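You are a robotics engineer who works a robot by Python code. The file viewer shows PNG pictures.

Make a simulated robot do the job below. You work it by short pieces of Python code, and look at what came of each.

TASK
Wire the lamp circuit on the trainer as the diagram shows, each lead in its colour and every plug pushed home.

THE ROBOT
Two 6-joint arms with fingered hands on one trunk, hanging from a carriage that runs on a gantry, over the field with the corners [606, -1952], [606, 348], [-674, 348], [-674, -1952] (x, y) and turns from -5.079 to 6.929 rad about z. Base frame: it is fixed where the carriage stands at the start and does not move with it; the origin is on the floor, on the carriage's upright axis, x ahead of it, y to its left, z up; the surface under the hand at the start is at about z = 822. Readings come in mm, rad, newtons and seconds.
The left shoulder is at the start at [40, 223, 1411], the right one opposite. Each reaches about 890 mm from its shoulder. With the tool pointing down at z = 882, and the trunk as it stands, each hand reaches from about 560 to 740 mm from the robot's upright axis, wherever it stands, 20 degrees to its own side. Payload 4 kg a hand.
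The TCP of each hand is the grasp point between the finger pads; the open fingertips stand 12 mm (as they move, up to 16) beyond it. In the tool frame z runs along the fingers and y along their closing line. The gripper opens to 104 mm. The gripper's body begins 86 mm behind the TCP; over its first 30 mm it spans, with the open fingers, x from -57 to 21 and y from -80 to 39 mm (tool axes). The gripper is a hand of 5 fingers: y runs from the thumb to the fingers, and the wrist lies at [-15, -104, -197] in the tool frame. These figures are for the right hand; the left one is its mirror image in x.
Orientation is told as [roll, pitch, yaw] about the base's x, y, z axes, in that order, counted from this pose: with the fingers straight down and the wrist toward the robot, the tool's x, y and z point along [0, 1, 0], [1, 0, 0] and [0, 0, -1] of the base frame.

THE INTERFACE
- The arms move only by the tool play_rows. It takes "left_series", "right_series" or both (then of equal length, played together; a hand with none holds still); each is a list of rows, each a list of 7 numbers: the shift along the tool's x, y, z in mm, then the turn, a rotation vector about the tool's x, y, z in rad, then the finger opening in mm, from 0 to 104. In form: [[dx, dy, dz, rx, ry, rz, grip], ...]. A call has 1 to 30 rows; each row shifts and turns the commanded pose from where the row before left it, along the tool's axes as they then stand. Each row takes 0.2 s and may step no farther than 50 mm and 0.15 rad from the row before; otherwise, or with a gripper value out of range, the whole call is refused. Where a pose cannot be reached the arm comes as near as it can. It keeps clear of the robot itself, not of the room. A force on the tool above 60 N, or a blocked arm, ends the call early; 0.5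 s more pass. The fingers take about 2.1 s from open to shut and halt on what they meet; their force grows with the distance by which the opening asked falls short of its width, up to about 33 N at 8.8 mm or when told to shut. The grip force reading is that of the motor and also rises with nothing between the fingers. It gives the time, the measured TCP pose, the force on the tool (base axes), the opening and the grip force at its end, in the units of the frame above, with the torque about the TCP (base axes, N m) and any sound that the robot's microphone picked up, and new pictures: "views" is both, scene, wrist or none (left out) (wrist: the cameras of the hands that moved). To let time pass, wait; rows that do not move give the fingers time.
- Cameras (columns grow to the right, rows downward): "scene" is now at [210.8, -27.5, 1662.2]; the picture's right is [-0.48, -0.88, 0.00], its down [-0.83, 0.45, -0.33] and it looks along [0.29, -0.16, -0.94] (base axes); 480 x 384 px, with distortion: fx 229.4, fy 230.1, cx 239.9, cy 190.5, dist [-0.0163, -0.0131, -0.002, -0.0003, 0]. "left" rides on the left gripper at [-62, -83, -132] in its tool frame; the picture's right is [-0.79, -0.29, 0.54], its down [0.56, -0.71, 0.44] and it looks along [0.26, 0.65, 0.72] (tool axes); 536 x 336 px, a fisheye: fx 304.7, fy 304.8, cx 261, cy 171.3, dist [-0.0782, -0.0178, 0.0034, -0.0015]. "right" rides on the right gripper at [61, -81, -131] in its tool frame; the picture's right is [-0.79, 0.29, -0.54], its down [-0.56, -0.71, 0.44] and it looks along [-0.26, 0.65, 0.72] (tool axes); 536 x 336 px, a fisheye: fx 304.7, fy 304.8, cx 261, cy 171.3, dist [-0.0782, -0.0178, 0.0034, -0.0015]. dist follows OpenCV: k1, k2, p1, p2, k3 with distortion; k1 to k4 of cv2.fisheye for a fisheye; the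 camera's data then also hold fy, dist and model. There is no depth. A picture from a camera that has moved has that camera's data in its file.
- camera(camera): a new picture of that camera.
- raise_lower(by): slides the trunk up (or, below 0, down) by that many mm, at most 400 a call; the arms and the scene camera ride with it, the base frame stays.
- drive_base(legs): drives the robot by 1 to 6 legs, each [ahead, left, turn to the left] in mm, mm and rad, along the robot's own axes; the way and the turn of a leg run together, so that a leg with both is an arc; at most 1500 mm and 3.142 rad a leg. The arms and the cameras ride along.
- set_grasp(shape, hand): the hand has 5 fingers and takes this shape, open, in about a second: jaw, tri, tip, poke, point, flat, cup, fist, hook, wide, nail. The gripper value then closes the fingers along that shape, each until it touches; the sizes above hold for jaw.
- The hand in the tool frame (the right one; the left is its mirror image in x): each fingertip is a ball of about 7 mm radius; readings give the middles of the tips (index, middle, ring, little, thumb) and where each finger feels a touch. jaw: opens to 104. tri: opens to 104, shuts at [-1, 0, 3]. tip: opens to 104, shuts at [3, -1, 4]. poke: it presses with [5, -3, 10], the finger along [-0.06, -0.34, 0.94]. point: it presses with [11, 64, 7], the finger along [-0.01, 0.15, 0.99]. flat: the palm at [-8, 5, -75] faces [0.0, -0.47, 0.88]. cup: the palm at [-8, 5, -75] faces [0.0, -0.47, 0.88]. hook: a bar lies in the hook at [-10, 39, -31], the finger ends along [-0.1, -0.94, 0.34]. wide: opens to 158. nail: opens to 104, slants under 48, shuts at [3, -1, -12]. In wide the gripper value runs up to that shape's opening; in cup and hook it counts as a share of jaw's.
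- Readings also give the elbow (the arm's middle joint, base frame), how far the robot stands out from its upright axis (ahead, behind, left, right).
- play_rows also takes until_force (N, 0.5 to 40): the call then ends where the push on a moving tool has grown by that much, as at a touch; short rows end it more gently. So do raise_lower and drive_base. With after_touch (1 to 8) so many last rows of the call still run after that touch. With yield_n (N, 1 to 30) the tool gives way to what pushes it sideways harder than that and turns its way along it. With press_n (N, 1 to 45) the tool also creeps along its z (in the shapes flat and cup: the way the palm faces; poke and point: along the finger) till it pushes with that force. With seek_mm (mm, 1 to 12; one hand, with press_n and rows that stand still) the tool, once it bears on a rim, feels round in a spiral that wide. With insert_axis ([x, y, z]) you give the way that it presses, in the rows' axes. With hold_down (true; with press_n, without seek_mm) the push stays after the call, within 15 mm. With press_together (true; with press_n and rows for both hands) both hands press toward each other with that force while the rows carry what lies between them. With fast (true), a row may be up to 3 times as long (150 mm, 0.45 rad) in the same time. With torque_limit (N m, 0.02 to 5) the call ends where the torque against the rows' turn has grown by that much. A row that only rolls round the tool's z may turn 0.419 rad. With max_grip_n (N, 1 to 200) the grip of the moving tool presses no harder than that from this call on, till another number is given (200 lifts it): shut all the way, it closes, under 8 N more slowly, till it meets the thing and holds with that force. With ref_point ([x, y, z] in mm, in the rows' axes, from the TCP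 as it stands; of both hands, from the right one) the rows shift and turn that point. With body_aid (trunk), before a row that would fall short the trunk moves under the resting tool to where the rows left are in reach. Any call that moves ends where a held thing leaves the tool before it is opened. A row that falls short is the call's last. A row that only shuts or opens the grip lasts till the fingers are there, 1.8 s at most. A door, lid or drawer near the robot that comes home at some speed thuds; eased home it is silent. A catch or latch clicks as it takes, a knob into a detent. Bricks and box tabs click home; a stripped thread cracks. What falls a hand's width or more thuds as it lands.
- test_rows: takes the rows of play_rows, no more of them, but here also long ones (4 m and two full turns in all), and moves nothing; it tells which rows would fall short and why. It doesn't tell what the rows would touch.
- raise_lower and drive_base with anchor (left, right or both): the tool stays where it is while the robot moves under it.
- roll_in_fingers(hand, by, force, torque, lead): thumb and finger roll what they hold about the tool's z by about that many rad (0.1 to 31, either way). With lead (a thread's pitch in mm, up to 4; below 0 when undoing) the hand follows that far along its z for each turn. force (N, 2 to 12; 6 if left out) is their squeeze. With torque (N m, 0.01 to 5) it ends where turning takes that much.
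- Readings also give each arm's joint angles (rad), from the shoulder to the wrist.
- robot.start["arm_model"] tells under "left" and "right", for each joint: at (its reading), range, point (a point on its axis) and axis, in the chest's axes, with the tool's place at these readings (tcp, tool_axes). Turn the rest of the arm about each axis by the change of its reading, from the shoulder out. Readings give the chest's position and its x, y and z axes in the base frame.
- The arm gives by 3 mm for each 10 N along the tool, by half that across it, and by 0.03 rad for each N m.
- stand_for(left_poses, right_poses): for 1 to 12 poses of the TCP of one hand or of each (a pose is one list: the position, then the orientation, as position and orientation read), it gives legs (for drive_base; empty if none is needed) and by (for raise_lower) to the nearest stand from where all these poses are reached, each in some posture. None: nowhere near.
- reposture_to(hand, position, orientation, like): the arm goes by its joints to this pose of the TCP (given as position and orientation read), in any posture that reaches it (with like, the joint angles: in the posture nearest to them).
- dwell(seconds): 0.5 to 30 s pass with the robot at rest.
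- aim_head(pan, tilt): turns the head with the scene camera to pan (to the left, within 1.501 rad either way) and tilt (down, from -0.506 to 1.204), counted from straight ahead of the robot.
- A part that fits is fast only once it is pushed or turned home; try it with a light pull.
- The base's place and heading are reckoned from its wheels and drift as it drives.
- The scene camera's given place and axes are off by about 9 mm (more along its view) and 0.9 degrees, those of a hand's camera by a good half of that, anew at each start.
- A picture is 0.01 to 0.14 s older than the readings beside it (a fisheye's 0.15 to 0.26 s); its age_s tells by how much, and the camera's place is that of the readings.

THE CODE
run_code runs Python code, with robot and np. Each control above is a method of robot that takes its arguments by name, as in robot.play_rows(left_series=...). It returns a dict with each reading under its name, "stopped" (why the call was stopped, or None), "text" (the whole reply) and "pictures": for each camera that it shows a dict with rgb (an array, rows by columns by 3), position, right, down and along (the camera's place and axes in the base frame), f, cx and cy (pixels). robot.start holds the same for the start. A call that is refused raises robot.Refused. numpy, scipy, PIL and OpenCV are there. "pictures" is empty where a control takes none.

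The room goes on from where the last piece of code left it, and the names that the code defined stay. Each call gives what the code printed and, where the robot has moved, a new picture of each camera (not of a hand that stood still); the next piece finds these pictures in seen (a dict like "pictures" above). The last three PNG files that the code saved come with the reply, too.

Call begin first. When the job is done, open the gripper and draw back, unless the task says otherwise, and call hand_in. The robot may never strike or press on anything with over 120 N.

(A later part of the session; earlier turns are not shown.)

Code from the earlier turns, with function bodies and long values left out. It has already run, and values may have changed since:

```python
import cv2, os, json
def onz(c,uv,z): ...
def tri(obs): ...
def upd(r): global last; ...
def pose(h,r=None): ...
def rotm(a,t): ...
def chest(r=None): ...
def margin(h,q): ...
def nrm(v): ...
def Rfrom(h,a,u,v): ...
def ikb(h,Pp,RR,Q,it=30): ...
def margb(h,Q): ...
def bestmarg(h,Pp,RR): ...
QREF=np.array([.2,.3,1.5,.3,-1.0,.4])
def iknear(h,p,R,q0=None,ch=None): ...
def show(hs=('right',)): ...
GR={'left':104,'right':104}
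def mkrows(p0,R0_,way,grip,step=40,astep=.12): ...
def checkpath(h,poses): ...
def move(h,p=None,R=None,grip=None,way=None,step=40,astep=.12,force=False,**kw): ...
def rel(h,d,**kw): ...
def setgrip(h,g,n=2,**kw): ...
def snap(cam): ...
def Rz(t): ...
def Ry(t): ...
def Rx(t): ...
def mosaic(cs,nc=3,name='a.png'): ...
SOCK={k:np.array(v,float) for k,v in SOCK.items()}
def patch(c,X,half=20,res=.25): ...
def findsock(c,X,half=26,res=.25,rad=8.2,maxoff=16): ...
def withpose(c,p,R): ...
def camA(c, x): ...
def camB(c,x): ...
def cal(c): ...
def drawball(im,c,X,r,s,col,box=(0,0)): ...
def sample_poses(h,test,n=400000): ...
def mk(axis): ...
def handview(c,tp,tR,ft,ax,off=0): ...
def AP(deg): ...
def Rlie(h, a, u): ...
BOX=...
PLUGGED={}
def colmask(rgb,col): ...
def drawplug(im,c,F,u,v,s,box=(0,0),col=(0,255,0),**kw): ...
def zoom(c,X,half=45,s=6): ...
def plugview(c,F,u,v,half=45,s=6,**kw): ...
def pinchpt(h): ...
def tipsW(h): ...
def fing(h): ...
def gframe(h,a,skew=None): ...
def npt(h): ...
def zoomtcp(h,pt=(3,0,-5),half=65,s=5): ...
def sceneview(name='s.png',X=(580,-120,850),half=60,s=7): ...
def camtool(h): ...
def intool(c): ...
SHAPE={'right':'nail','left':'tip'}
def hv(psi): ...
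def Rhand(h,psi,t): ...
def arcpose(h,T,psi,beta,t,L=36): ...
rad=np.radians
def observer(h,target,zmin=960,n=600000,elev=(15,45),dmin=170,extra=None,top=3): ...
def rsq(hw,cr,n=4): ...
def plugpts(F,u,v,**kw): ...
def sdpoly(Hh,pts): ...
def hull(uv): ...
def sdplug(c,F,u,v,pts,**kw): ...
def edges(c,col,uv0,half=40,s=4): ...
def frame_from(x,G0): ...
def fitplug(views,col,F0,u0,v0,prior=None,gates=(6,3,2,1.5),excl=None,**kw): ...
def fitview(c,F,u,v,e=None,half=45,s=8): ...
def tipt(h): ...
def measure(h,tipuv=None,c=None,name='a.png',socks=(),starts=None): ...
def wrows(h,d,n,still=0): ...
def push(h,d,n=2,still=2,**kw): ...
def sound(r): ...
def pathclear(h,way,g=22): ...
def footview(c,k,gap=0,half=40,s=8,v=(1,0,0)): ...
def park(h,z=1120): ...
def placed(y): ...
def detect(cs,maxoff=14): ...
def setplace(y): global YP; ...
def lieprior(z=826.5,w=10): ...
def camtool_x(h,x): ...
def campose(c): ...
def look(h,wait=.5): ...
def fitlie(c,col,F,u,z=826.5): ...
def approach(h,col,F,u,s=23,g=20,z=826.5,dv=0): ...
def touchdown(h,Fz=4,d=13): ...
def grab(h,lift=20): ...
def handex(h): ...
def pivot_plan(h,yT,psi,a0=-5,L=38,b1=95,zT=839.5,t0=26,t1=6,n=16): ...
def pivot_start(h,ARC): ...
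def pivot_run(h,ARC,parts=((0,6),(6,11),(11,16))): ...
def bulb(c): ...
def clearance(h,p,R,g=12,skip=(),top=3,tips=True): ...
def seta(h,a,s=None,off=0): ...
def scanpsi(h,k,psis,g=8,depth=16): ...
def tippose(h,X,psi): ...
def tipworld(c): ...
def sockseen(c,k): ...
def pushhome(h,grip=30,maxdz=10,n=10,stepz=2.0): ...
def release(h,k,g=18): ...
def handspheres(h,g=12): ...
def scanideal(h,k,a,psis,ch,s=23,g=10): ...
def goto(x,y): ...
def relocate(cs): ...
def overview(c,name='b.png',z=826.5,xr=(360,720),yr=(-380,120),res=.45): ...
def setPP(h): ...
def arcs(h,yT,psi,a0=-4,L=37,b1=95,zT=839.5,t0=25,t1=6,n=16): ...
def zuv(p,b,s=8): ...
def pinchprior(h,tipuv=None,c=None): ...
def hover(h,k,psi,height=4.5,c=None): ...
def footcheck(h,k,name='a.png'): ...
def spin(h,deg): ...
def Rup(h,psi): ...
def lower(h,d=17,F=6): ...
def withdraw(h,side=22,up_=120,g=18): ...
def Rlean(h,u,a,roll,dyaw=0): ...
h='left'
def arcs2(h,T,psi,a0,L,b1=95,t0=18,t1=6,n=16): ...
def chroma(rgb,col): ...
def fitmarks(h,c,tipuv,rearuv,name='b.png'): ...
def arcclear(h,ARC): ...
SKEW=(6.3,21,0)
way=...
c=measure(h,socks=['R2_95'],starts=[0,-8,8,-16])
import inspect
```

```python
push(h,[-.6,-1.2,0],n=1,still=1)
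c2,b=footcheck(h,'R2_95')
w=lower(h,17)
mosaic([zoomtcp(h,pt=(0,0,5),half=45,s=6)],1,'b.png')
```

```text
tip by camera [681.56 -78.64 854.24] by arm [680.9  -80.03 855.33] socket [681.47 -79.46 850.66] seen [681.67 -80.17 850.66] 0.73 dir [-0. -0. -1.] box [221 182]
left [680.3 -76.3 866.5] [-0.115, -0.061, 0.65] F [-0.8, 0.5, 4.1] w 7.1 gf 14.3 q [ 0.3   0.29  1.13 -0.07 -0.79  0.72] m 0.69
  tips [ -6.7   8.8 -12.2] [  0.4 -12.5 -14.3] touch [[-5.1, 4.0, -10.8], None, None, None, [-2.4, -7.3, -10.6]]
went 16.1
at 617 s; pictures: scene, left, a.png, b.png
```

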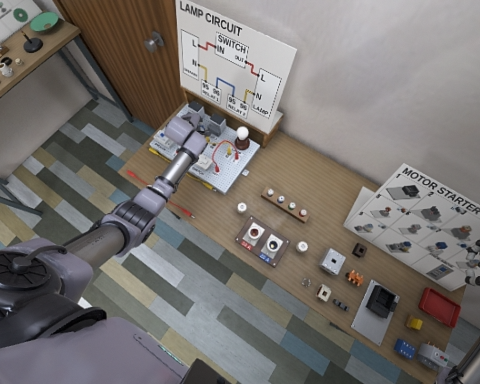

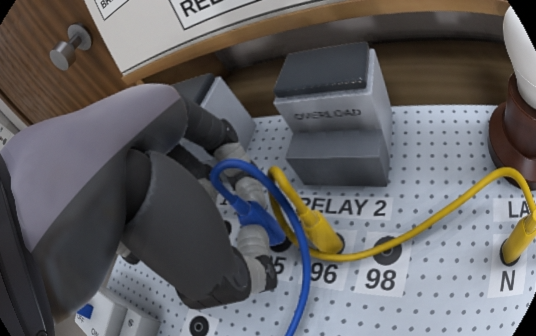

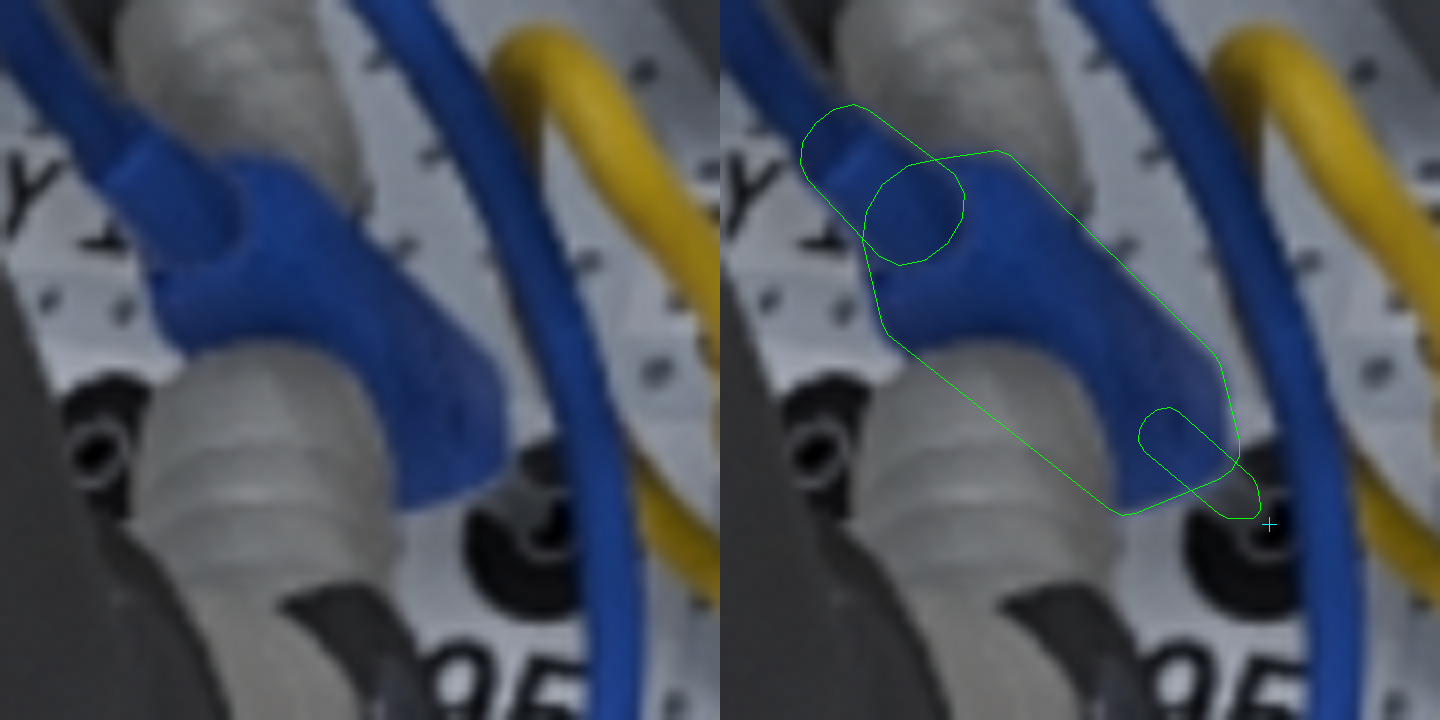

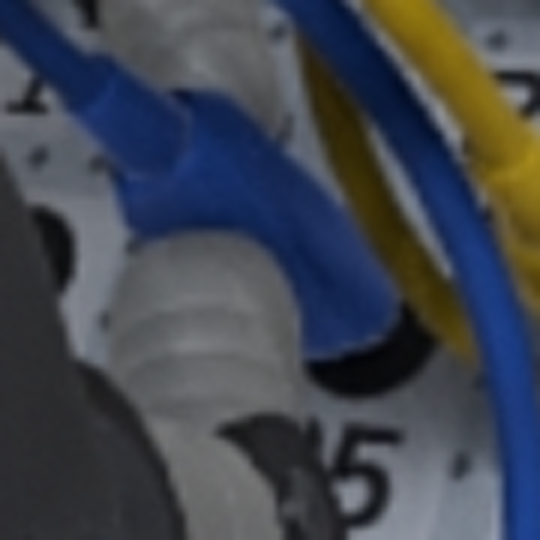

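```python
sn,ims=pushhome(h);print(sn);mosaic(ims,2,'a.png')
```

```text
left [680.2 -76.5 866.4] [-0.115, -0.061, 0.65] F [-0.8, -0.2, 4.7] w 6.3 gf 30.6 q [ 0.3   0.29  1.13 -0.07 -0.8   0.72] m 0.69
  tips [ -6.7   8.8 -12.2] [ -0.5 -12.3 -13.3] touch [[-3.8, 5.6, -9.2], None, None, None, [-2.4, -8.1, -8.3]]
1.2 [-1.79, -1.81, 7.25] 6.4 29.9 []
  tips [ -6.7   8.8 -12.2] [  0.4 -12.2 -13.6] touch [[-4.4, 5.4, -9.8], None, None, None, [-2.6, -8.4, -7.3]]
1.6 [-2.27, -1.23, 9.84] 7.1 29.6 []
  tips [ -6.7   8.8 -12.2] [  0.4 -12.2 -13.6] touch [[-4.1, 5.1, -8.9], None, None, None, [-2.8, -8.2, -8.9]]
2.9 [-4.16, -2.0, 11.71] 7.4 30.4 []
  tips [ -6.7   8.8 -12.2] [  0.4 -12.2 -13.6] touch [[-4.3, 5.0, -9.0], None, None, None, [-2.6, -8.1, -7.7]]
4.7 [-1.47, -0.76, 8.66] 7.0 29.6 ['heard: snap']
  tips [ -6.7   8.8 -12.2] [  0.4 -12.2 -13.6] touch [[-3.5, 5.1, -8.9], None, None, None, [-3.3, -7.5, -7.8]]
True
at 621 s; pictures: scene, left, a.png
```

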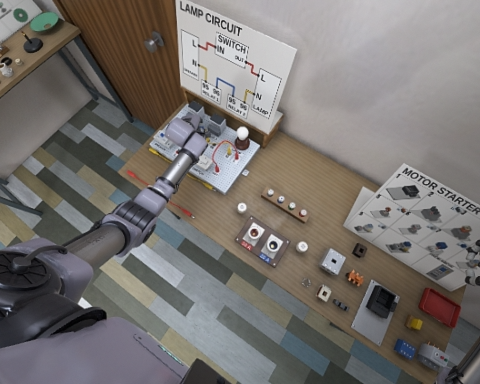

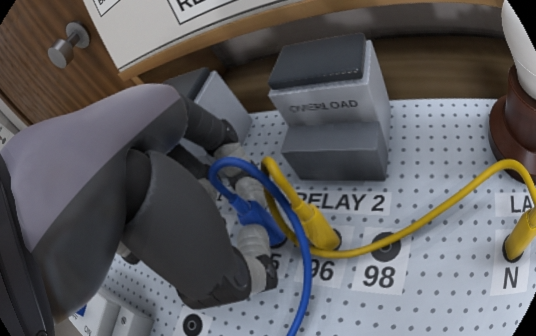

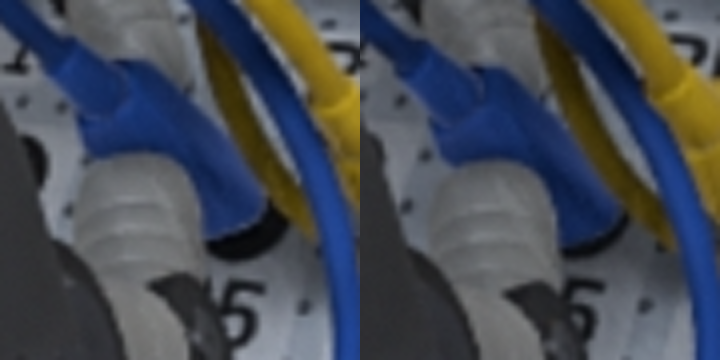

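```python
release(h,'R2_95'); r=withdraw(h); PLUGGED['R2_95']=1
c=look(h)
from PIL import Image
Image.fromarray(cv2.resize(c['rgb'],None,fx=2,fy=2,interpolation=cv2.INTER_CUBIC)).save('a.png')
```

```text
left [680.8 -76.5 861.8] [-0.117, -0.063, 0.65] F [0.8, -0.4, 3.8] w 6.6 gf 30.1 q [ 0.3   0.29  1.1  -0.07 -0.78  0.72] m 0.69
left [680.8 -76.5 861.9] [-0.115, -0.063, 0.65] F [0.3, -0.1, 0.4] w 18.5 gf 0.1 q [ 0.3   0.29  1.1  -0.07 -0.78  0.72] m 0.69
  tips [ -7.4  16.5 -11.5] [ -0.1 -16.6 -13.2] touch None
((14.5, 'plug_R2_96', 13), (0.6965135842100345, np.float64(0.00011660811386831847), np.float64(0.04459848307979808)))
left [668.7 -58.8 980.1] [-0.115, -0.063, 0.65] F [0.2, -0.3, 1.2] w 18.5 gf 0.1 q [ 0.24  0.43  1.53  0.08 -1.15  0.7 ] m 0.83
at 630 s; pictures: scene, left, a.png
```

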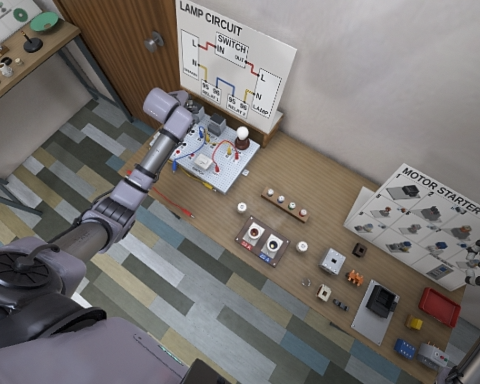

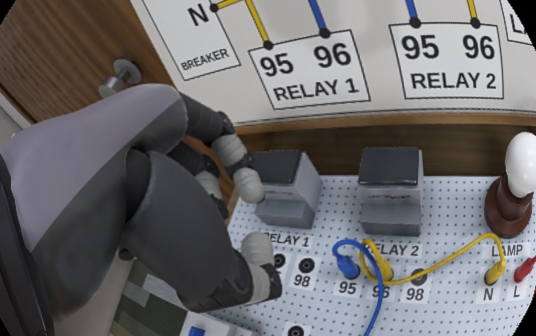

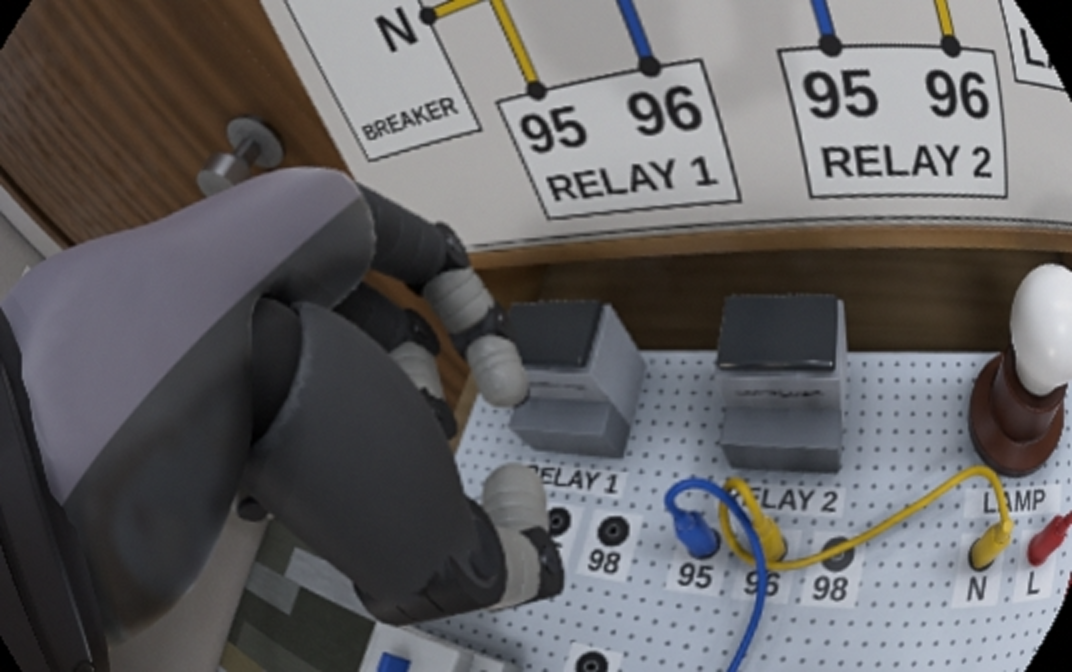

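```python
p,R=pose(h)
r=move(h,np.array([540,-40,985.]),R,step=15,until_force=3);show([h])
c=look(h);vs=[c]
Image.fromarray(cv2.resize(c['rgb'],None,fx=2,fy=2,interpolation=cv2.INTER_CUBIC)).save('a.png')
```

```text
left [539.  -40.7 985.4] [-0.115, -0.063, 0.65] F [0.3, 0.1, -0.9] w 18.5 gf 0.1 q [-0.29  0.81  1.94  0.21 -1.06  1.1 ] m 0.57
at 636 s; pictures: scene, left, a.png
```

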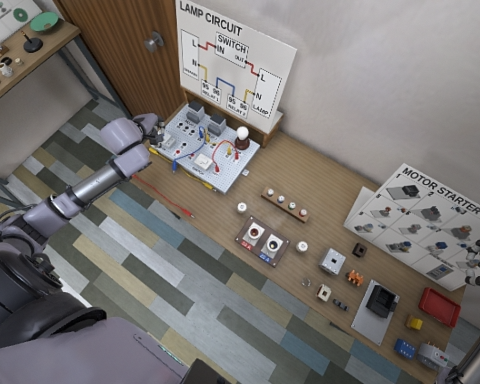

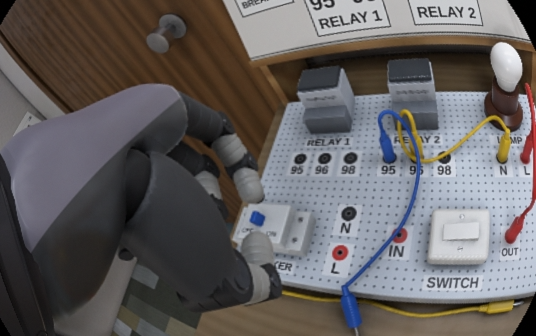

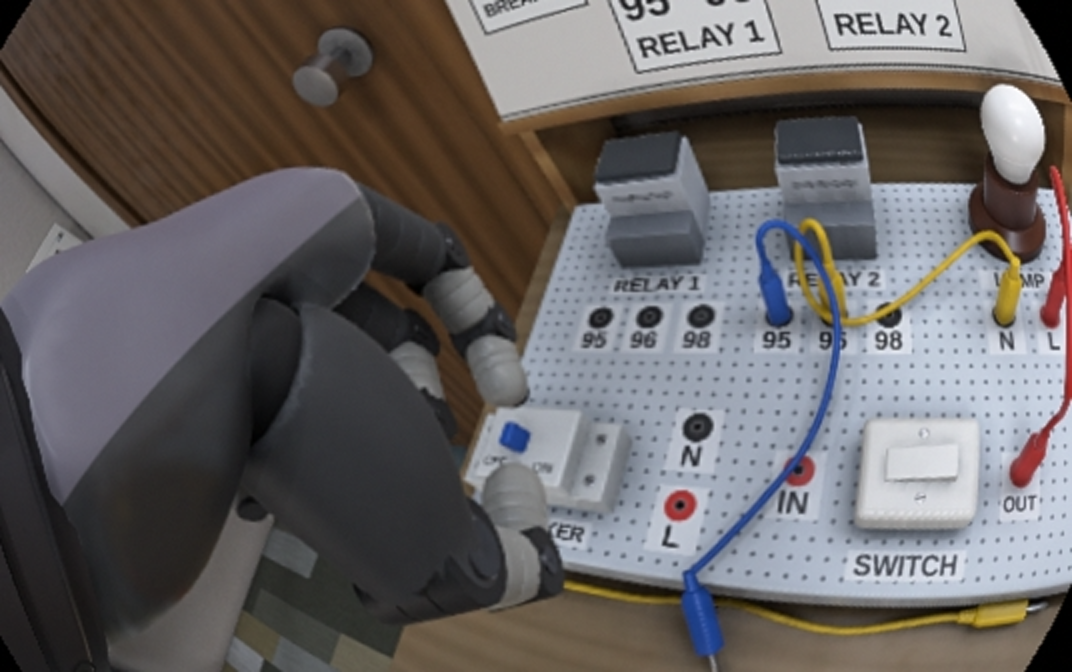

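```python
p,R=pose(h)
for tg,ps in (([490,-20,935],22),([500,-10,935],-10),([520,-30,945],55)):
    R=Rhand(h,rad(ps),rad(0))
    way=[(np.array(tg,float),R)]
    print(pathclear(h,way,18))
    r=move(h,way=way,step=15,until_force=3);show([h]);vs.append(look(h))
mosaic([v['rgb'] for v in vs],2,'a.png')
chR=(np.array([80,175,chest()[0][2]]),np.eye(3)) 
print(chest())
scanideal('left','R1_96',88,[0,20,40,55,70,90],chest())
scanideal('right','R1_96',88,[0,-20,-40,-55,-70,-90],(np.array([80,175,chest()[0][2]]),chest()[1]))
```

```text
((72.2, 'brk2', 3), (0.5801437245053849, np.float64(0.0001411012952179224), np.float64(0.01876330418610972)))
left [488.4 -20.5 936.4] [0.001, -0.002, 0.678] F [0.0, -0.3, 0.0] w 18.5 gf 0.0 q [-0.38  0.78  1.88  0.15 -1.06  1.09] m 0.63
((67.9, 'brk2', 3), (0.6339330558304987, np.float64(0.0038204461950182653), np.float64(0.08687714966346682)))
left [501.4  -8.1 935.1] [0.004, 0.006, 0.112] F [0.4, 0.3, -0.1] w 18.5 gf 0.0 q [-0.45  1.01  1.8   0.62 -0.65  0.5 ] m 0.7
((65.0, 'lever', 3), (0.4972323875013309, np.float64(0.0023333428258075287), np.float64(0.07603401001134491)))
left [519.8 -32.  945. ] [-0.002, 0.003, 1.256] F [0.2, -0.9, -0.8] w 18.5 gf 0.1 q [-0.04  0.47  1.74 -0.15 -1.51  1.31] m 0.49
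(array([ 108.1, -545.8, 1407.5]), array([[ 1., -0.,  0.],
       [ 0.,  1.,  0.],
       [ 0.,  0.,  1.]]))
left R1_96 88 0 m 0.78 e 0 [(-1.1, 'r1a', 5), (1.0, 'r1b', 7), (29.7, 'brk', 15)]
left R1_96 88 20 m 0.79 e 0 [(1.5, 'r1a', 5), (6.3, 'r1b', 7), (35.7, 'brk', 15)]
left R1_96 88 40 m 0.70 e 0 [(7.9, 'r1a', 5), (17.0, 'r1b', 7), (30.2, 'brk2', 42)]
left R1_96 88 55 m 0.56 e 0 [(15.1, 'r1a', 5), (24.2, 'brk2', 42), (27.3, 'r1b', 9)]
left R1_96 88 70 m 0.28 e 0 [(21.0, 'brk2', 42), (23.3, 'r1a', 3), (25.6, 'plug_R2_95', 17)]
left R1_96 88 90 m 0.50 e 24 [(5.3, 'diag', 73), (17.1, 'brk2', 82), (20.0, 'r1a', 17)]
right R1_96 88 0 m 0.19 e 0 [(-1.1, 'r1a', 5), (1.0, 'r1b', 7), (16.0, 'plug_R2_95', 82)]
right R1_96 88 -20 m 0.15 e 0 [(1.5, 'r1a', 5), (6.3, 'r1b', 7), (16.6, 'plug_R2_95', 82)]
right R1_96 88 -40 m 0.12 e 0 [(7.9, 'r1a', 5), (16.8, 'r1b', 7), (24.9, 'plug_R2_95', 78)]
right R1_96 88 -55 m 0.11 e 0 [(15.1, 'r1a', 5), (27.1, 'r1b', 9), (27.7, 'plug_R2_95', 74)]
right R1_96 88 -70 m 0.11 e 0 [(23.3, 'r1a', 3), (24.2, 'plug_R2_95', 7), (24.4, 'brk2', 42)]
right R1_96 88 -90 m 0.11 e 28 [(5.3, 'diag', 73), (20.2, 'brk2', 43), (20.2, 'r1a', 17)]
at 645 s; pictures: scene, left, a.png
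```

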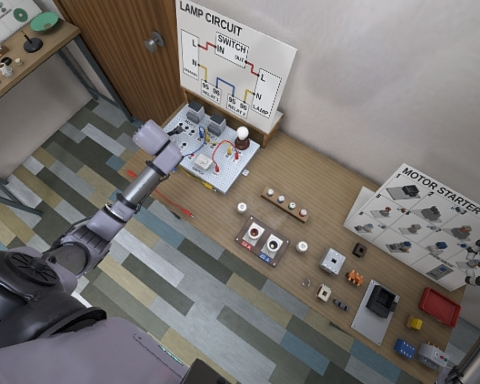

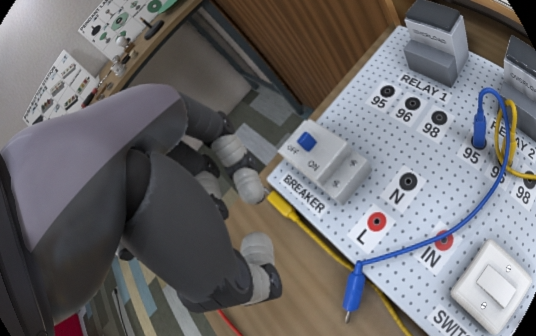

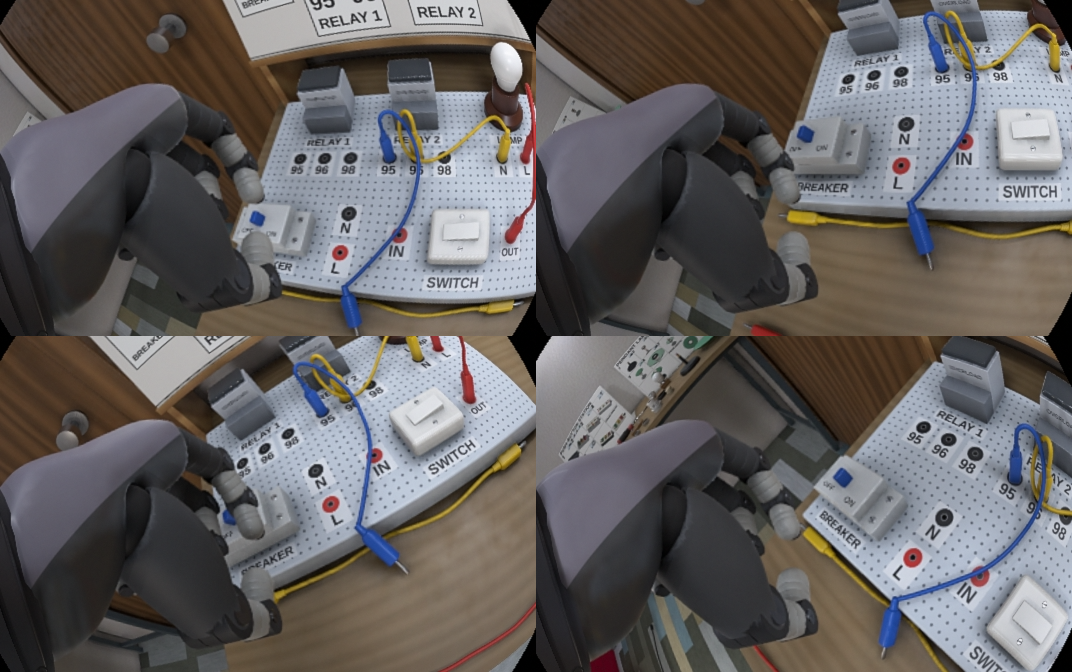

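```python
relocate(vs)
cs=[cal(v) for v in vs]
T=tri([(cs[1],(930-536,267)),(cs[2],(405,571-336)),(cs[3],(882-536,656-336))]) if len(inspect.signature(tri).parameters)==1 else None
print(T)
```

```text
place 20 [1.33 0.13 0.2 ] -0.9 0.3
(array([493.72, -76.64, 821.81]), [0.2, 0.4, 0.5])
at 645 s; pictures: none, as the robot has not moved
```

```python
Rr=tri([(cs[1],(912-536,204)),(cs[2],(360,526-336)),(cs[3],(896-536,599-336)),(cs[0],(345,288))]);print(Rr)
u0=nrm(T[0]-Rr[0]);F0=T[0]-17*u0;v0=nrm(np.cross([0,0,1],u0));print(u0,np.linalg.norm(T[0]-Rr[0]))
best=None
for roll in (0,20,-20,40):
    F,u,v,Es,s_=fitplug(cs[1:],'blue',F0,u0,rotm(u0,rad(roll))@v0,gates=(6,3,2,1.5))
    sc=(np.abs(s_.fun)<.7).sum();print(roll,F,u,v,sc,len(s_.fun))
    if best is None or sc>best[0]: best=(sc,F,u,v,Es)
sc,F,u,v,Es=best
mosaic([fitview(c_,F,u,v,e) for c_,e in zip(cs[1:],Es)],3,'a.png')
print(np.degrees(np.arctan2(u[1],u[0])),np.degrees(np.arcsin(u[2])))
```

```text
(array([537.99, -57.98, 850.06]), [0.6, 1.4, 2.0, 0.7])
[-0.79 -0.33 -0.51] 55.73458819534053
0 [505.63 -72.26 829.91] [-0.75 -0.35 -0.57] [ 0.1  -0.9   0.42] 380 413
20 [505.63 -72.26 829.91] [-0.75 -0.35 -0.57] [ 0.1  -0.9   0.42] 380 413
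-20 [505.63 -72.26 829.91] [-0.75 -0.35 -0.57] [ 0.66 -0.26 -0.71] 380 413
40 [505.63 -72.26 829.91] [-0.75 -0.35 -0.57] [ 0.1  -0.9   0.42] 380 413
-155.02679848199878 -34.67788018209161
at 645 s; pictures: none, as the robot has not moved
```

```python
FB,uB,vB=F.copy(),u.copy(),v.copy()
print(BOX)
cz=chest()[0][2]
for st in ((80,175),(110,250),(110,120)):
  ch=(np.array([*st,cz]),np.eye(3));print('stand',st)
  for a in (35,50,60,70):
    for roll in (-15,0,15):
        R=Rlean('right',uB,a,roll);p=FB-21*uB-R@npt('right');q,e=iknear('right',p,R,QREF,ch)
        print(a,roll,'m %.2f e %.0f'%(margin('right',q),e),clearance('right',p,R,20,skip=()),R[:,2])
  if st==(80,175): pass
  for a in (50,60,70): scanideal('right','R1_96',a,[-20,-40,-55,-70],ch)
```

```text
64(-84.86689178479281), np.float64(850.2035941663459), np.float64(912.2035941663459)], 'diag': [np.float64(791.3334675085993), np.float64(951.3334675085993), np.float64(-339.8668917847928), np.float64(110.13310821520719), np.float64(822.2035941663459), np.float64(1300.203594166346)], 'cap': [np.float64(506.33346750859926), np.float64(556.3334675085993), np.float64(-404.8668917847928), np.float64(-354.8668917847928), np.float64(822.2035941663459), np.float64(860.2035941663459)], 'fuse': [np.float64(401.33346750859926), np.float64(541.3334675085993), np.float64(-649.8668917847929), np.float64(-409.8668917847928), np.float64(822.2035941663459), np.float64(870.2035941663459)], 'rack': [np.float64(611.3334675085993), np.float64(661.3334675085993), np.float64(-649.8668917847929), np.float64(-399.8668917847928), np.float64(822.2035941663459), np.float64(880.2035941663459)], 'rocker': [np.float64(582.3334675085993), np.float64(600.3334675085993), np.float64(-179.8668917847928), np.float64(-142.8668917847928), np.float64(850.2035941663459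), np.float64(877.2035941663459)]}
stand (80, 175)
35 -15 m 0.18 e 0 [(-8.2, 'board', 5), (9.1, 'table', 0), (21.4, 'switch', 7)] [-0.13  0.17 -0.98]
35 0 m 0.12 e 0 [(-2.8, 'board', 3), (12.8, 'table', 0), (30.0, 'switch', 7)] [-0.02 -0.01 -1.  ]
35 15 m 0.09 e 0 [(3.6, 'board', 2), (9.8, 'table', 15), (28.9, 'brk', 21)] [ 0.05 -0.21 -0.98]
50 -15 m 0.16 e 0 [(-8.2, 'board', 5), (9.7, 'table', 0), (20.0, 'switch', 7)] [-0.34  0.02 -0.94]
50 0 m 0.12 e 0 [(-4.7, 'board', 3), (13.4, 'table', 0), (19.8, 'lever', 72)] [-0.26 -0.12 -0.96]
50 15 m 0.11 e 0 [(-1.2, 'board', 18), (7.1, 'table', 15), (8.5, 'lever', 72)] [-0.2  -0.27 -0.94]
60 -15 m 0.15 e 0 [(-8.2, 'board', 5), (10.1, 'table', 0), (12.8, 'lever', 72)] [-0.46 -0.08 -0.88]
60 0 m 0.13 e 0 [(-6.1, 'board', 3), (5.1, 'lever', 72), (10.7, 'brk2', 72)] [-0.4  -0.19 -0.9 ]
60 15 m 0.12 e 0 [(-6.6, 'board', 18), (4.1, 'brk2', 72), (5.2, 'table', 15)] [-0.36 -0.31 -0.88]
70 -15 m 0.15 e 0 [(-8.2, 'board', 5), (-1.6, 'lever', 72), (1.4, 'brk2', 72)] [-0.58 -0.17 -0.8 ]
70 0 m 0.14 e 0 [(-7.2, 'board', 3), (-2.1, 'brk2', 72), (2.3, 'brk', 22)] [-0.53 -0.25 -0.81]
70 15 m 0.00 e 46 [(-10.3, 'board', 18), (-7.8, 'lever', 66), (-5.2, 'brk', 22)] [-0.5  -0.33 -0.8 ]
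right R1_96 50 -20 m 0.31 e 0 [(-4.0, 'plug_R2_95', 81), (1.0, 'r1a', 6), (14.1, 'r1b', 7)]
right R1_96 50 -40 m 0.21 e 0 [(12.1, 'plug_R2_95', 76), (12.2, 'r1a', 5), (24.8, 'brk', 47)]
right R1_96 50 -55 m 0.16 e 0 [(9.3, 'brk', 47), (15.0, 'plug_R2_95', 7), (19.2, 'r1a', 3)]
right R1_96 50 -70 m 0.12 e 0 [(2.5, 'brk2', 47), (3.6, 'brk', 46), (15.8, 'plug_R2_95', 7)]
right R1_96 60 -20 m 0.26 e 0 [(1.6, 'r1a', 5), (2.9, 'plug_R2_95', 83), (11.7, 'r1b', 7)]
right R1_96 60 -40 m 0.18 e 0 [(11.0, 'r1a', 5), (15.9, 'plug_R2_95', 76), (26.7, 'r1b', 6)]
right R1_96 60 -55 m 0.14 e 0 [(16.5, 'brk', 46), (18.6, 'plug_R2_95', 7), (18.7, 'r1a', 3)]
right R1_96 60 -70 m 0.11 e 0 [(5.5, 'brk2', 47), (8.6, 'brk', 42), (17.5, 'plug_R2_95', 7)]
right R1_96 70 -20 m 0.21 e 0 [(1.5, 'r1a', 5), (6.7, 'plug_R2_95', 82), (9.4, 'r1b', 7)]
right R1_96 70 -40 m 0.15 e 0 [(9.9, 'r1a', 5), (19.9, 'plug_R2_95', 78), (24.1, 'r1b', 7)]
right R1_96 70 -55 m 0.12 e 0 [(18.0, 'r1a', 3), (22.4, 'brk', 42), (22.8, 'plug_R2_95', 7)]
right R1_96 70 -70 m 0.10 e 0 [(13.5, 'brk2', 46), (14.5, 'brk', 42), (19.7, 'plug_R2_95', 7)]
stand (110, 250)
35 -15 m 0.34 e 0 [(-8.2, 'board', 5), (9.1, 'table', 0), (21.4, 'switch', 7)] [-0.13  0.17 -0.98]
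35 0 m 0.26 e 0 [(-2.8, 'board', 3), (12.8, 'table', 0), (30.0, 'switch', 7)] [-0.02 -0.01 -1.  ]
35 15 m 0.22 e 0 [(3.6, 'board', 2), (9.8, 'table', 15), (28.9, 'brk', 21)] [ 0.05 -0.21 -0.98]
50 -15 m 0.30 e 0 [(-8.2, 'board', 5), (9.7, 'table', 0), (20.0, 'switch', 7)] [-0.34  0.02 -0.94]
50 0 m 0.25 e 0 [(-4.7, 'board', 3), (13.4, 'table', 0), (19.8, 'lever', 72)] [-0.26 -0.12 -0.96]
50 15 m 0.22 e 0 [(-1.2, 'board', 18), (7.1, 'table', 15), (8.5, 'lever', 72)] [-0.2  -0.27 -0.94]
60 -15 m 0.28 e 0 [(-8.2, 'board', 5), (10.1, 'table', 0), (12.8, 'lever', 72)] [-0.46 -0.08 -0.88]
60 0 m 0.24 e 0 [(-6.1, 'board', 3), (5.1, 'lever', 72), (10.7, 'brk2', 72)] [-0.4  -0.19 -0.9 ]
60 15 m 0.23 e 0 [(-6.6, 'board', 18), (4.1, 'brk2', 72), (5.2, 'table', 15)] [-0.36 -0.31 -0.88]
70 -15 m 0.26 e 0 [(-8.2, 'board', 5), (-1.6, 'lever', 72), (1.4, 'brk2', 72)] [-0.58 -0.17 -0.8 ]
70 0 m 0.24 e 0 [(-7.2, 'board', 3), (-2.1, 'brk2', 72), (2.3, 'brk', 22)] [-0.53 -0.25 -0.81]
70 15 m 0.23 e 0 [(-10.3, 'board', 18), (-7.8, 'lever', 66), (-5.2, 'brk', 22)] [-0.5  -0.33 -0.8 ]
right R1_96 50 -20 m 0.47 e 0 [(-4.0, 'plug_R2_95', 81), (1.0, 'r1a', 6), (14.1, 'r1b', 7)]
right R1_96 50 -40 m 0.36 e 0 [(12.1, 'plug_R2_95', 76), (12.2, 'r1a', 5), (24.8, 'brk', 47)]
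right R1_96 50 -55 m 0.29 e 0 [(9.3, 'brk', 47), (15.0, 'plug_R2_95', 7), (19.2, 'r1a', 3)]
right R1_96 50 -70 m 0.23 e 0 [(2.5, 'brk2', 47), (3.6, 'brk', 46), (15.8, 'plug_R2_95', 7)]
right R1_96 60 -20 m 0.41 e 0 [(1.6, 'r1a', 5), (2.9, 'plug_R2_95', 83), (11.7, 'r1b', 7)]
right R1_96 60 -40 m 0.32 e 0 [(11.0, 'r1a', 5), (15.9, 'plug_R2_95', 76), (26.7, 'r1b', 6)]
right R1_96 60 -55 m 0.26 e 0 [(16.5, 'brk', 46), (18.6, 'plug_R2_95', 7), (18.7, 'r1a', 3)]
right R1_96 60 -70 m 0.22 e 0 [(5.5, 'brk2', 47), (8.6, 'brk', 42), (17.5, 'plug_R2_95', 7)]
right R1_96 70 -20 m 0.35 e 0 [(1.5, 'r1a', 5), (6.7, 'plug_R2_95', 82), (9.4, 'r1b', 7)]
right R1_96 70 -40 m 0.28 e 0 [(9.9, 'r1a', 5), (19.9, 'plug_R2_95', 78), (24.1, 'r1b', 7)]
right R1_96 70 -55 m 0.24 e 0 [(18.0, 'r1a', 3), (22.4, 'brk', 42), (22.8, 'plug_R2_95', 7)]
right R1_96 70 -70 m 0.21 e 0 [(13.5, 'brk2', 46), (14.5, 'brk', 42), (19.7, 'plug_R2_95', 7)]
stand (110, 120)
35 -15 m 0.03 e 0 [(-8.2, 'board', 5), (9.1, 'table', 0), (21.4, 'switch', 7)] [-0.13  0.17 -0.98]
35 0 m 0.00 e 7 [(-2.8, 'board', 3), (12.8, 'table', 0), (30.0, 'switch', 7)] [-0.02 -0.01 -1.  ]
35 15 m 0.00 e 16 [(3.6, 'board', 2), (9.8, 'table', 15), (28.9, 'brk', 21)] [ 0.05 -0.21 -0.98]
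50 -15 m 0.03 e 0 [(-8.2, 'board', 5), (9.7, 'table', 0), (20.0, 'switch', 7)] [-0.34  0.02 -0.94]
50 0 m 0.01 e 0 [(-4.7, 'board', 3), (13.4, 'table', 0), (19.8, 'lever', 72)] [-0.26 -0.12 -0.96]
50 15 m 0.00 e 0 [(-1.2, 'board', 18), (7.1, 'table', 15), (8.5, 'lever', 72)] [-0.2  -0.27 -0.94]
60 -15 m 0.04 e 0 [(-8.2, 'board', 5), (10.1, 'table', 0), (12.8, 'lever', 72)] [-0.46 -0.08 -0.88]
60 0 m 0.02 e 0 [(-6.1, 'board', 3), (5.1, 'lever', 72), (10.7, 'brk2', 72)] [-0.4  -0.19 -0.9 ]
60 15 m 0.02 e 0 [(-6.6, 'board', 18), (4.1, 'brk2', 72), (5.2, 'table', 15)] [-0.36 -0.31 -0.88]
70 -15 m 0.04 e 0 [(-8.2, 'board', 5), (-1.6, 'lever', 72), (1.4, 'brk2', 72)] [-0.58 -0.17 -0.8 ]
70 0 m 0.04 e 0 [(-7.2, 'board', 3), (-2.1, 'brk2', 72), (2.3, 'brk', 22)] [-0.53 -0.25 -0.81]
70 15 m 0.00 e 29 [(-10.3, 'board', 18), (-7.8, 'lever', 66), (-5.2, 'brk', 22)] [-0.5  -0.33 -0.8 ]
right R1_96 50 -20 m 0.18 e 0 [(-4.0, 'plug_R2_95', 81), (1.0, 'r1a', 6), (14.1, 'r1b', 7)]
right R1_96 50 -40 m 0.09 e 0 [(12.1, 'plug_R2_95', 76), (12.2, 'r1a', 5), (24.8, 'brk', 47)]
right R1_96 50 -55 m 0.04 e 0 [(9.3, 'brk', 47), (15.0, 'plug_R2_95', 7), (19.2, 'r1a', 3)]
right R1_96 50 -70 m 0.01 e 0 [(2.5, 'brk2', 47), (3.6, 'brk', 46), (15.8, 'plug_R2_95', 7)]
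right R1_96 60 -20 m 0.13 e 0 [(1.6, 'r1a', 5), (2.9, 'plug_R2_95', 83), (11.7, 'r1b', 7)]
right R1_96 60 -40 m 0.06 e 0 [(11.0, 'r1a', 5), (15.9, 'plug_R2_95', 76), (26.7, 'r1b', 6)]
right R1_96 60 -55 m 0.02 e 0 [(16.5, 'brk', 46), (18.6, 'plug_R2_95', 7), (18.7, 'r1a', 3)]
right R1_96 60 -70 m 0.00 e 2 [(5.5, 'brk2', 47), (8.6, 'brk', 42), (17.5, 'plug_R2_95', 7)]
right R1_96 70 -20 m 0.08 e 0 [(1.5, 'r1a', 5), (6.7, 'plug_R2_95', 82), (9.4, 'r1b', 7)]
right R1_96 70 -40 m 0.03 e 0 [(9.9, 'r1a', 5), (19.9, 'plug_R2_95', 78), (24.1, 'r1b', 7)]
right R1_96 70 -55 m 0.01 e 0 [(18.0, 'r1a', 3), (22.4, 'brk', 42), (22.8, 'plug_R2_95', 7)]
right R1_96 70 -70 m 0.00 e 3 [(13.5, 'brk2', 46), (14.5, 'brk', 42), (19.7, 'plug_R2_95', 7)]
at 645 s; pictures: none, as the robot has not moved
```

```python
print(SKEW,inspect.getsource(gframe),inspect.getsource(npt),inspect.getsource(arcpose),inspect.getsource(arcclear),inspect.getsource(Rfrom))
print({k:np.round(b).astype(int).tolist() for k,b in BOX.items()})
SKEW=(6,22,0)
for hh,st in (('right',(110,270)),('left',(108,-545)),('left',(60,-620))):
  ch=(np.array([*st,cz]),np.eye(3));print(hh,'stand',st)
  for a in (35,45,55):
    for dy in (0,-12):
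      for roll in (0,10):
        R=Rlean(hh,uB,a,roll,dy);p=FB-19*uB-R@npt(hh);q,e=iknear(hh,p,R,QREF,ch)
        print(a,dy,roll,'m %.2f e %.0f'%(margin(hh,q),e),clearance(hh,p,R,20,skip=()))
```

```text
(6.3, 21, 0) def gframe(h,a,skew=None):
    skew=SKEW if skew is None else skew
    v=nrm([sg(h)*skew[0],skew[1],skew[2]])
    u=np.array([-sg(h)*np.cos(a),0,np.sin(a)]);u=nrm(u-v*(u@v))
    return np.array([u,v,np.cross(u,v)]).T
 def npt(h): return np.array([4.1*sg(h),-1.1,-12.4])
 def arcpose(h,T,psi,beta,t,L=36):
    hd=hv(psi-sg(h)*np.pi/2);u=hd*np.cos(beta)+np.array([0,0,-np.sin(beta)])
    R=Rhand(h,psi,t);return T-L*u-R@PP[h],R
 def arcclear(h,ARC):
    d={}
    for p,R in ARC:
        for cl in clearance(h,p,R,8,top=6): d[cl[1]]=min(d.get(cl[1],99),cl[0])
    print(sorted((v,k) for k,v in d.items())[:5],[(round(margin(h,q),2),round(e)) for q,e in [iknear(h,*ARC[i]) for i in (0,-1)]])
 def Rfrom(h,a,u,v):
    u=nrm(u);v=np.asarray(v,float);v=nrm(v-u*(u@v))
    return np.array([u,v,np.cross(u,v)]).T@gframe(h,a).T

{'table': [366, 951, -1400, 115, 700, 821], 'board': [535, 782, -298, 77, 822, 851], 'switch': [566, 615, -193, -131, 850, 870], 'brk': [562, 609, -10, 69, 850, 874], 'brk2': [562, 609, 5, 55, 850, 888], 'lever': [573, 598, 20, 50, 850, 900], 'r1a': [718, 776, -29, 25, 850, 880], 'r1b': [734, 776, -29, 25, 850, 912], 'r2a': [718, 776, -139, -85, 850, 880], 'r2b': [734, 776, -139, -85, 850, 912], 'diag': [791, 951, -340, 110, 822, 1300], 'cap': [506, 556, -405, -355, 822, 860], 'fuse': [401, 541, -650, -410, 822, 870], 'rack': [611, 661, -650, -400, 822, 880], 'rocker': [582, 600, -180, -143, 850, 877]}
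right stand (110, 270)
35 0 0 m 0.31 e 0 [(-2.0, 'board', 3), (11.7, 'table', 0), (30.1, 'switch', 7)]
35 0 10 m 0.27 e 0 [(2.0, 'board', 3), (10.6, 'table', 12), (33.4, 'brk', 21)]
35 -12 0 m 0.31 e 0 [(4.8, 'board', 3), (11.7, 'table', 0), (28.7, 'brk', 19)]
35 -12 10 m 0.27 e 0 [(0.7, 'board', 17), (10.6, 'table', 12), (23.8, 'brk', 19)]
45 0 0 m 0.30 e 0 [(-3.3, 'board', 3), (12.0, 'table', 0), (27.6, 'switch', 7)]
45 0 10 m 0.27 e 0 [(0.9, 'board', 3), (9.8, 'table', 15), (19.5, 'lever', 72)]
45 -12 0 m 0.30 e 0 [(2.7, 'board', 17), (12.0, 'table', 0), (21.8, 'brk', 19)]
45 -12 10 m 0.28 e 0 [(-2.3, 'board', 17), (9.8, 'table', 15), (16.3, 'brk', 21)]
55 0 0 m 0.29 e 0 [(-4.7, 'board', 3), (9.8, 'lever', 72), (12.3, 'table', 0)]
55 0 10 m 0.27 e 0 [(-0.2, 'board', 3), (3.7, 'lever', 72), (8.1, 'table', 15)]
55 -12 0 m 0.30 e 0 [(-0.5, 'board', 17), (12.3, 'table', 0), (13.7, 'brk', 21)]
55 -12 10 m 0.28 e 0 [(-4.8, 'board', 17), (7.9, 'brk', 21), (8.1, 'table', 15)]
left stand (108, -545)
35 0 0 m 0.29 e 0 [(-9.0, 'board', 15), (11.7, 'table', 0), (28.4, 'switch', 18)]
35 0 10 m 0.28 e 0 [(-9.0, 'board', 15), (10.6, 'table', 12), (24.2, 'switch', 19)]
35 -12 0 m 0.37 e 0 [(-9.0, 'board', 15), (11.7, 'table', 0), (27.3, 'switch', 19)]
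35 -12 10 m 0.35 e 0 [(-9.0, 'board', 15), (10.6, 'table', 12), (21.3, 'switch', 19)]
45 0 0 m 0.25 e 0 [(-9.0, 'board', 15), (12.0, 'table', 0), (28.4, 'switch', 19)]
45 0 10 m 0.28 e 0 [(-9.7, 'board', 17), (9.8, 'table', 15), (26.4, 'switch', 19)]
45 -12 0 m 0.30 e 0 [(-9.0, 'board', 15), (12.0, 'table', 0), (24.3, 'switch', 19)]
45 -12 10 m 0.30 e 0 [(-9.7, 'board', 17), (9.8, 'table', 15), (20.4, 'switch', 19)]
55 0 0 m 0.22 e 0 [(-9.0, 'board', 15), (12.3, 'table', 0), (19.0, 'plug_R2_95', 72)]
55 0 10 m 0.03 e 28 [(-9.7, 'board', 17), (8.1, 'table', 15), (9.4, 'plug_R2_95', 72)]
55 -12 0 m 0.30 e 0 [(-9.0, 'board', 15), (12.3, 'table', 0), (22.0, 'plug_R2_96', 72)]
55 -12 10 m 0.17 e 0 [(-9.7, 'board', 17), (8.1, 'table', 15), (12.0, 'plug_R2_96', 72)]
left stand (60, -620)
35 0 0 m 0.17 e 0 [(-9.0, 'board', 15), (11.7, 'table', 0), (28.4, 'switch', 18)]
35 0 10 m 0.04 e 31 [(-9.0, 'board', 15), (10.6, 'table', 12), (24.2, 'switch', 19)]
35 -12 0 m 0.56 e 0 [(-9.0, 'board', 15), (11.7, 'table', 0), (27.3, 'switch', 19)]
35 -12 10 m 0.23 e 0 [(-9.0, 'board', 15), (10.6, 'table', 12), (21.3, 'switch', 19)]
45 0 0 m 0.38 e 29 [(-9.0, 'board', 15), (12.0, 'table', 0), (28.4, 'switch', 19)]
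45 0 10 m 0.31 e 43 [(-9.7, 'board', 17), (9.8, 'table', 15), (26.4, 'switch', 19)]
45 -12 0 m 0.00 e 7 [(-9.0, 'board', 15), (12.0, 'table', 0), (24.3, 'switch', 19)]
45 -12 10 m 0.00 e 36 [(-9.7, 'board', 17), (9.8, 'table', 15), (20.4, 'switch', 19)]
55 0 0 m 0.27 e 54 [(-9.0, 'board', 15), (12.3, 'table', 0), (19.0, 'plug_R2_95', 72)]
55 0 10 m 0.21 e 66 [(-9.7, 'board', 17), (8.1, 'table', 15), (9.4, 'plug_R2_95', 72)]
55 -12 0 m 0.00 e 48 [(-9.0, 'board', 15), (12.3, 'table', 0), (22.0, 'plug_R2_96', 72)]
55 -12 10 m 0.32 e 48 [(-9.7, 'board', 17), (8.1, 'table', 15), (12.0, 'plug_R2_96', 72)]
at 645 s; pictures: none, as the robot has not moved
```

```python
sc_=seen['scene'] if 'scene' in seen else snap('scene')
for uv in ((40,75),(75,35),(0,110)): print(onz(sc_,uv,822))
for uv in ((153,42),(95,120),(130,165)): print(onz(sc_,uv,1000),onz(sc_,uv,0))
park('left');goto(95,240);upd(robot.aim_head(pan=-.7,tilt=1.2))
show(['left','right']);print(SHAPE,GR)
```

```text
[521.8  856.42 822.  ]
[819.53 939.37 822.  ]
[270.04 844.43 822.  ]
[ 865.91  308.79 1000.  ] [1696.78 1549.98    0.  ]
[ 455.02  207.81 1000.  ] [ 663.72 1296.09    0.  ]
[ 397.76  -22.71 1000.  ] [519.74 716.53  -0.  ]
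base [95.2, 246.5, 1407.3] [1.0, 0.0031, -0.0001]
left [ 613.6  648.7 1119.6] [0.003, -0.001, -0.003] F [0.4, -0.4, 0.3] w 18.5 gf 0.0 q [ 0.28  0.59  2.02  0.55 -1.59  0.24] m 0.42
right [ 617.  -151.4 1118.8] [-0.006, 0.005, 0.009] F [0.5, -0.4, -0.8] w 18.9 gf 0.1 q [ 0.28  0.58  2.02  0.54 -1.59  0.23] m 0.41
{'right': 'nail', 'left': 'nail'} {'left': 18, 'right': 18}
at 655 s; pictures: scene, right, left
```

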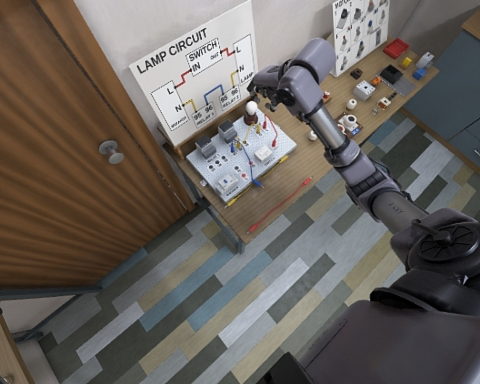

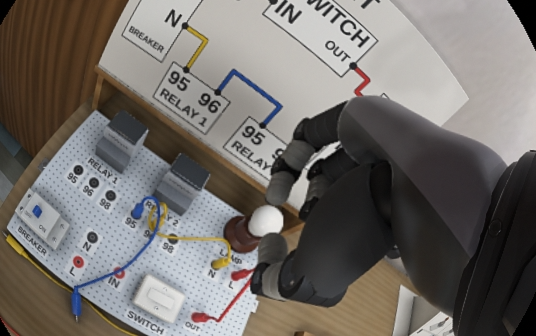

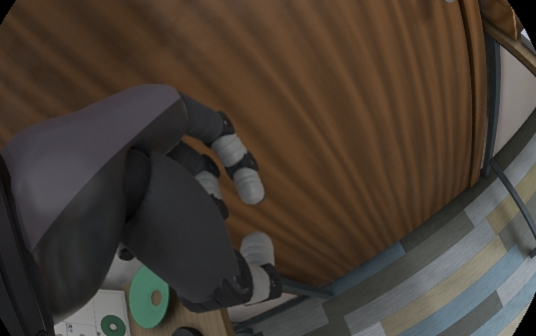

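```python
h='right';GR[h]=20;vs=[]
YP0=YP.copy()
for tg,ps in (([540,-80,1000],-15),([500,-90,940],-30),([505,-80,930],-70)):
    R=Rhand(h,rad(ps),rad(0))
    way=[(np.array(tg,float),R)]
    print(pathclear(h,way,20))
    r=move(h,way=way,step=20,until_force=4,grip=20);show([h]);vs.append(look(h))
relocate(vs);print(YP-YP0)
cs=[cal(v) for v in vs]
F,u,v,Es,s_=fitplug(cs,'blue',FB+(YP-YP0)[:3],uB,vB,gates=(10,6,3,2,1.5));print(F,u,v,(np.abs(s_.fun)<.7).sum(),len(s_.fun))
mosaic([fitview(c_,F,u,v,e) for c_,e in zip(cs,Es)],3,'a.png')
mosaic([v_['rgb'] for v_ in vs],2,'b.png')
```

```text
((125.2, 'diag', 7), (0.40054912508612905, np.float64(0.0007123602843099904), np.float64(0.05442848337757092)))
right [539.8 -79.7 997.5] [0.0, 0.002, -0.525] F [-0.2, -0.3, 0.6] w 19.7 gf 0.0 q [-0.01  0.02  2.06 -0.29 -1.48  0.48] m 0.43
((92.9, 'switch', 3), (0.3817232789405789, np.float64(6.855335849329166e-05), np.float64(0.04056267656265178)))
right [500.4 -88.9 942.2] [0.005, 0.002, -0.795] F [0.1, 0.2, -0.1] w 19.7 gf 0.2 q [-0.14 -0.02  1.98 -0.47 -1.37  0.78] m 0.38
((86.3, 'brk2', 15), (0.25839862916186895, np.float64(0.0003298409070679751), np.float64(0.05244000069826771)))
right [504.4 -81.2 929.1] [-0.002, -0.008, -1.489] F [-0.1, -0.1, 0.0] w 19.7 gf 0.0 q [ 0.04 -0.14  1.7  -0.8  -1.64  1.4 ] m 0.26
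place 13 [ 0.5  -0.9   0.15] 0.2 0.71
[-0.83 -1.03 -0.05  0.  ]
[501.92 -75.96 825.01] [-0.94 -0.27 -0.19] [ 0.11 -0.81  0.58] 294 336
at 668 s; pictures: scene, right, b.png
```

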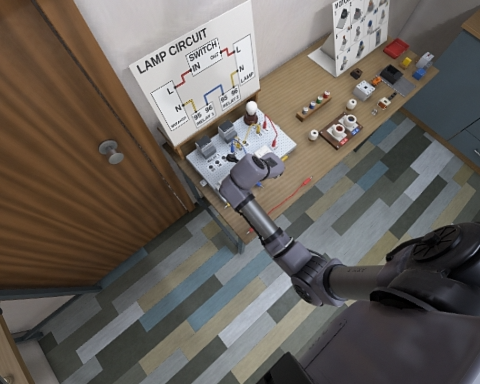

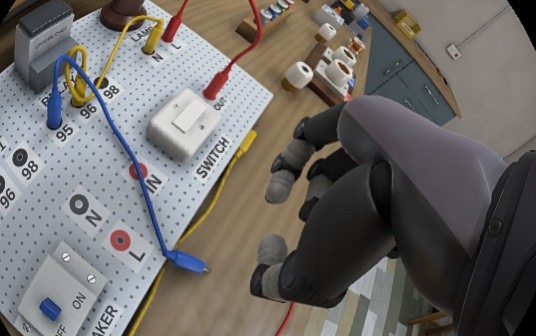

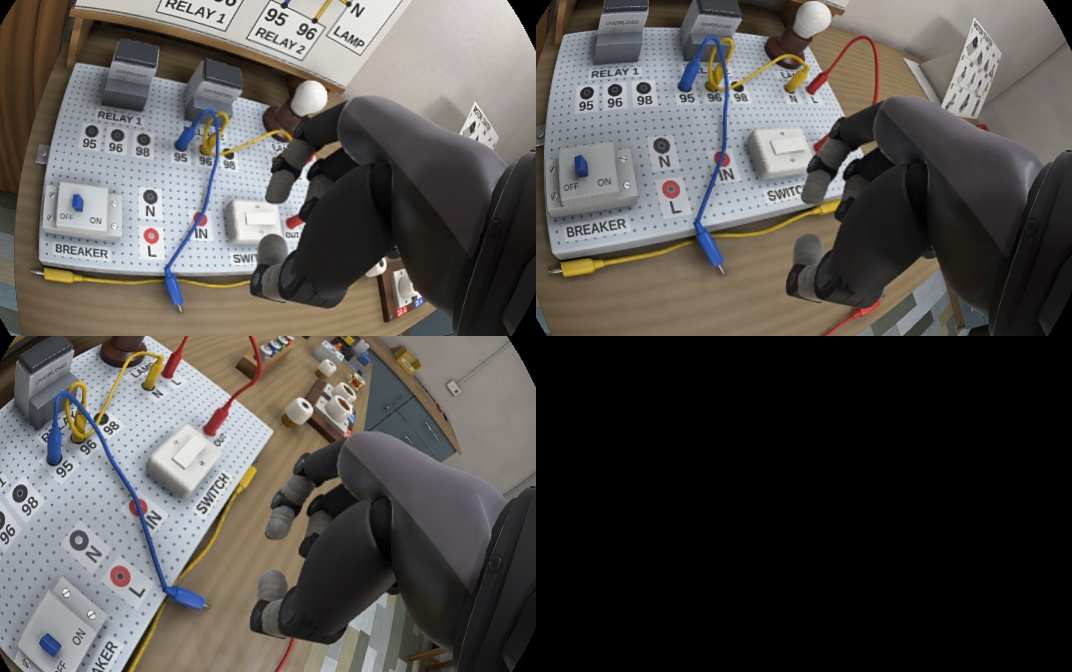

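```python
print(tri([(cs[0],(181,311)),(cs[1],(724-536,273)),(cs[2],(210,607-336))]))
print(tri([(cs[0],(168,271)),(cs[1],(698-536,225)),(cs[2],(167,590-336))]))
ims=[fitview(c_,F,u,v,e) for c_,e in zip(cs,Es)];print([i.shape for i in ims])
mosaic([cv2.resize(i,(520,520)) for i in ims],3,'c.png')
```

```text
(array([493.41, -76.81, 828.37]), [1.5, 1.4, 0.5])
(array([535.6 , -60.34, 849.27]), [1.0, 0.6, 0.4])
[(720, 720, 3), (720, 720, 3), (720, 720, 3)]
at 668 s; pictures: c.png
```

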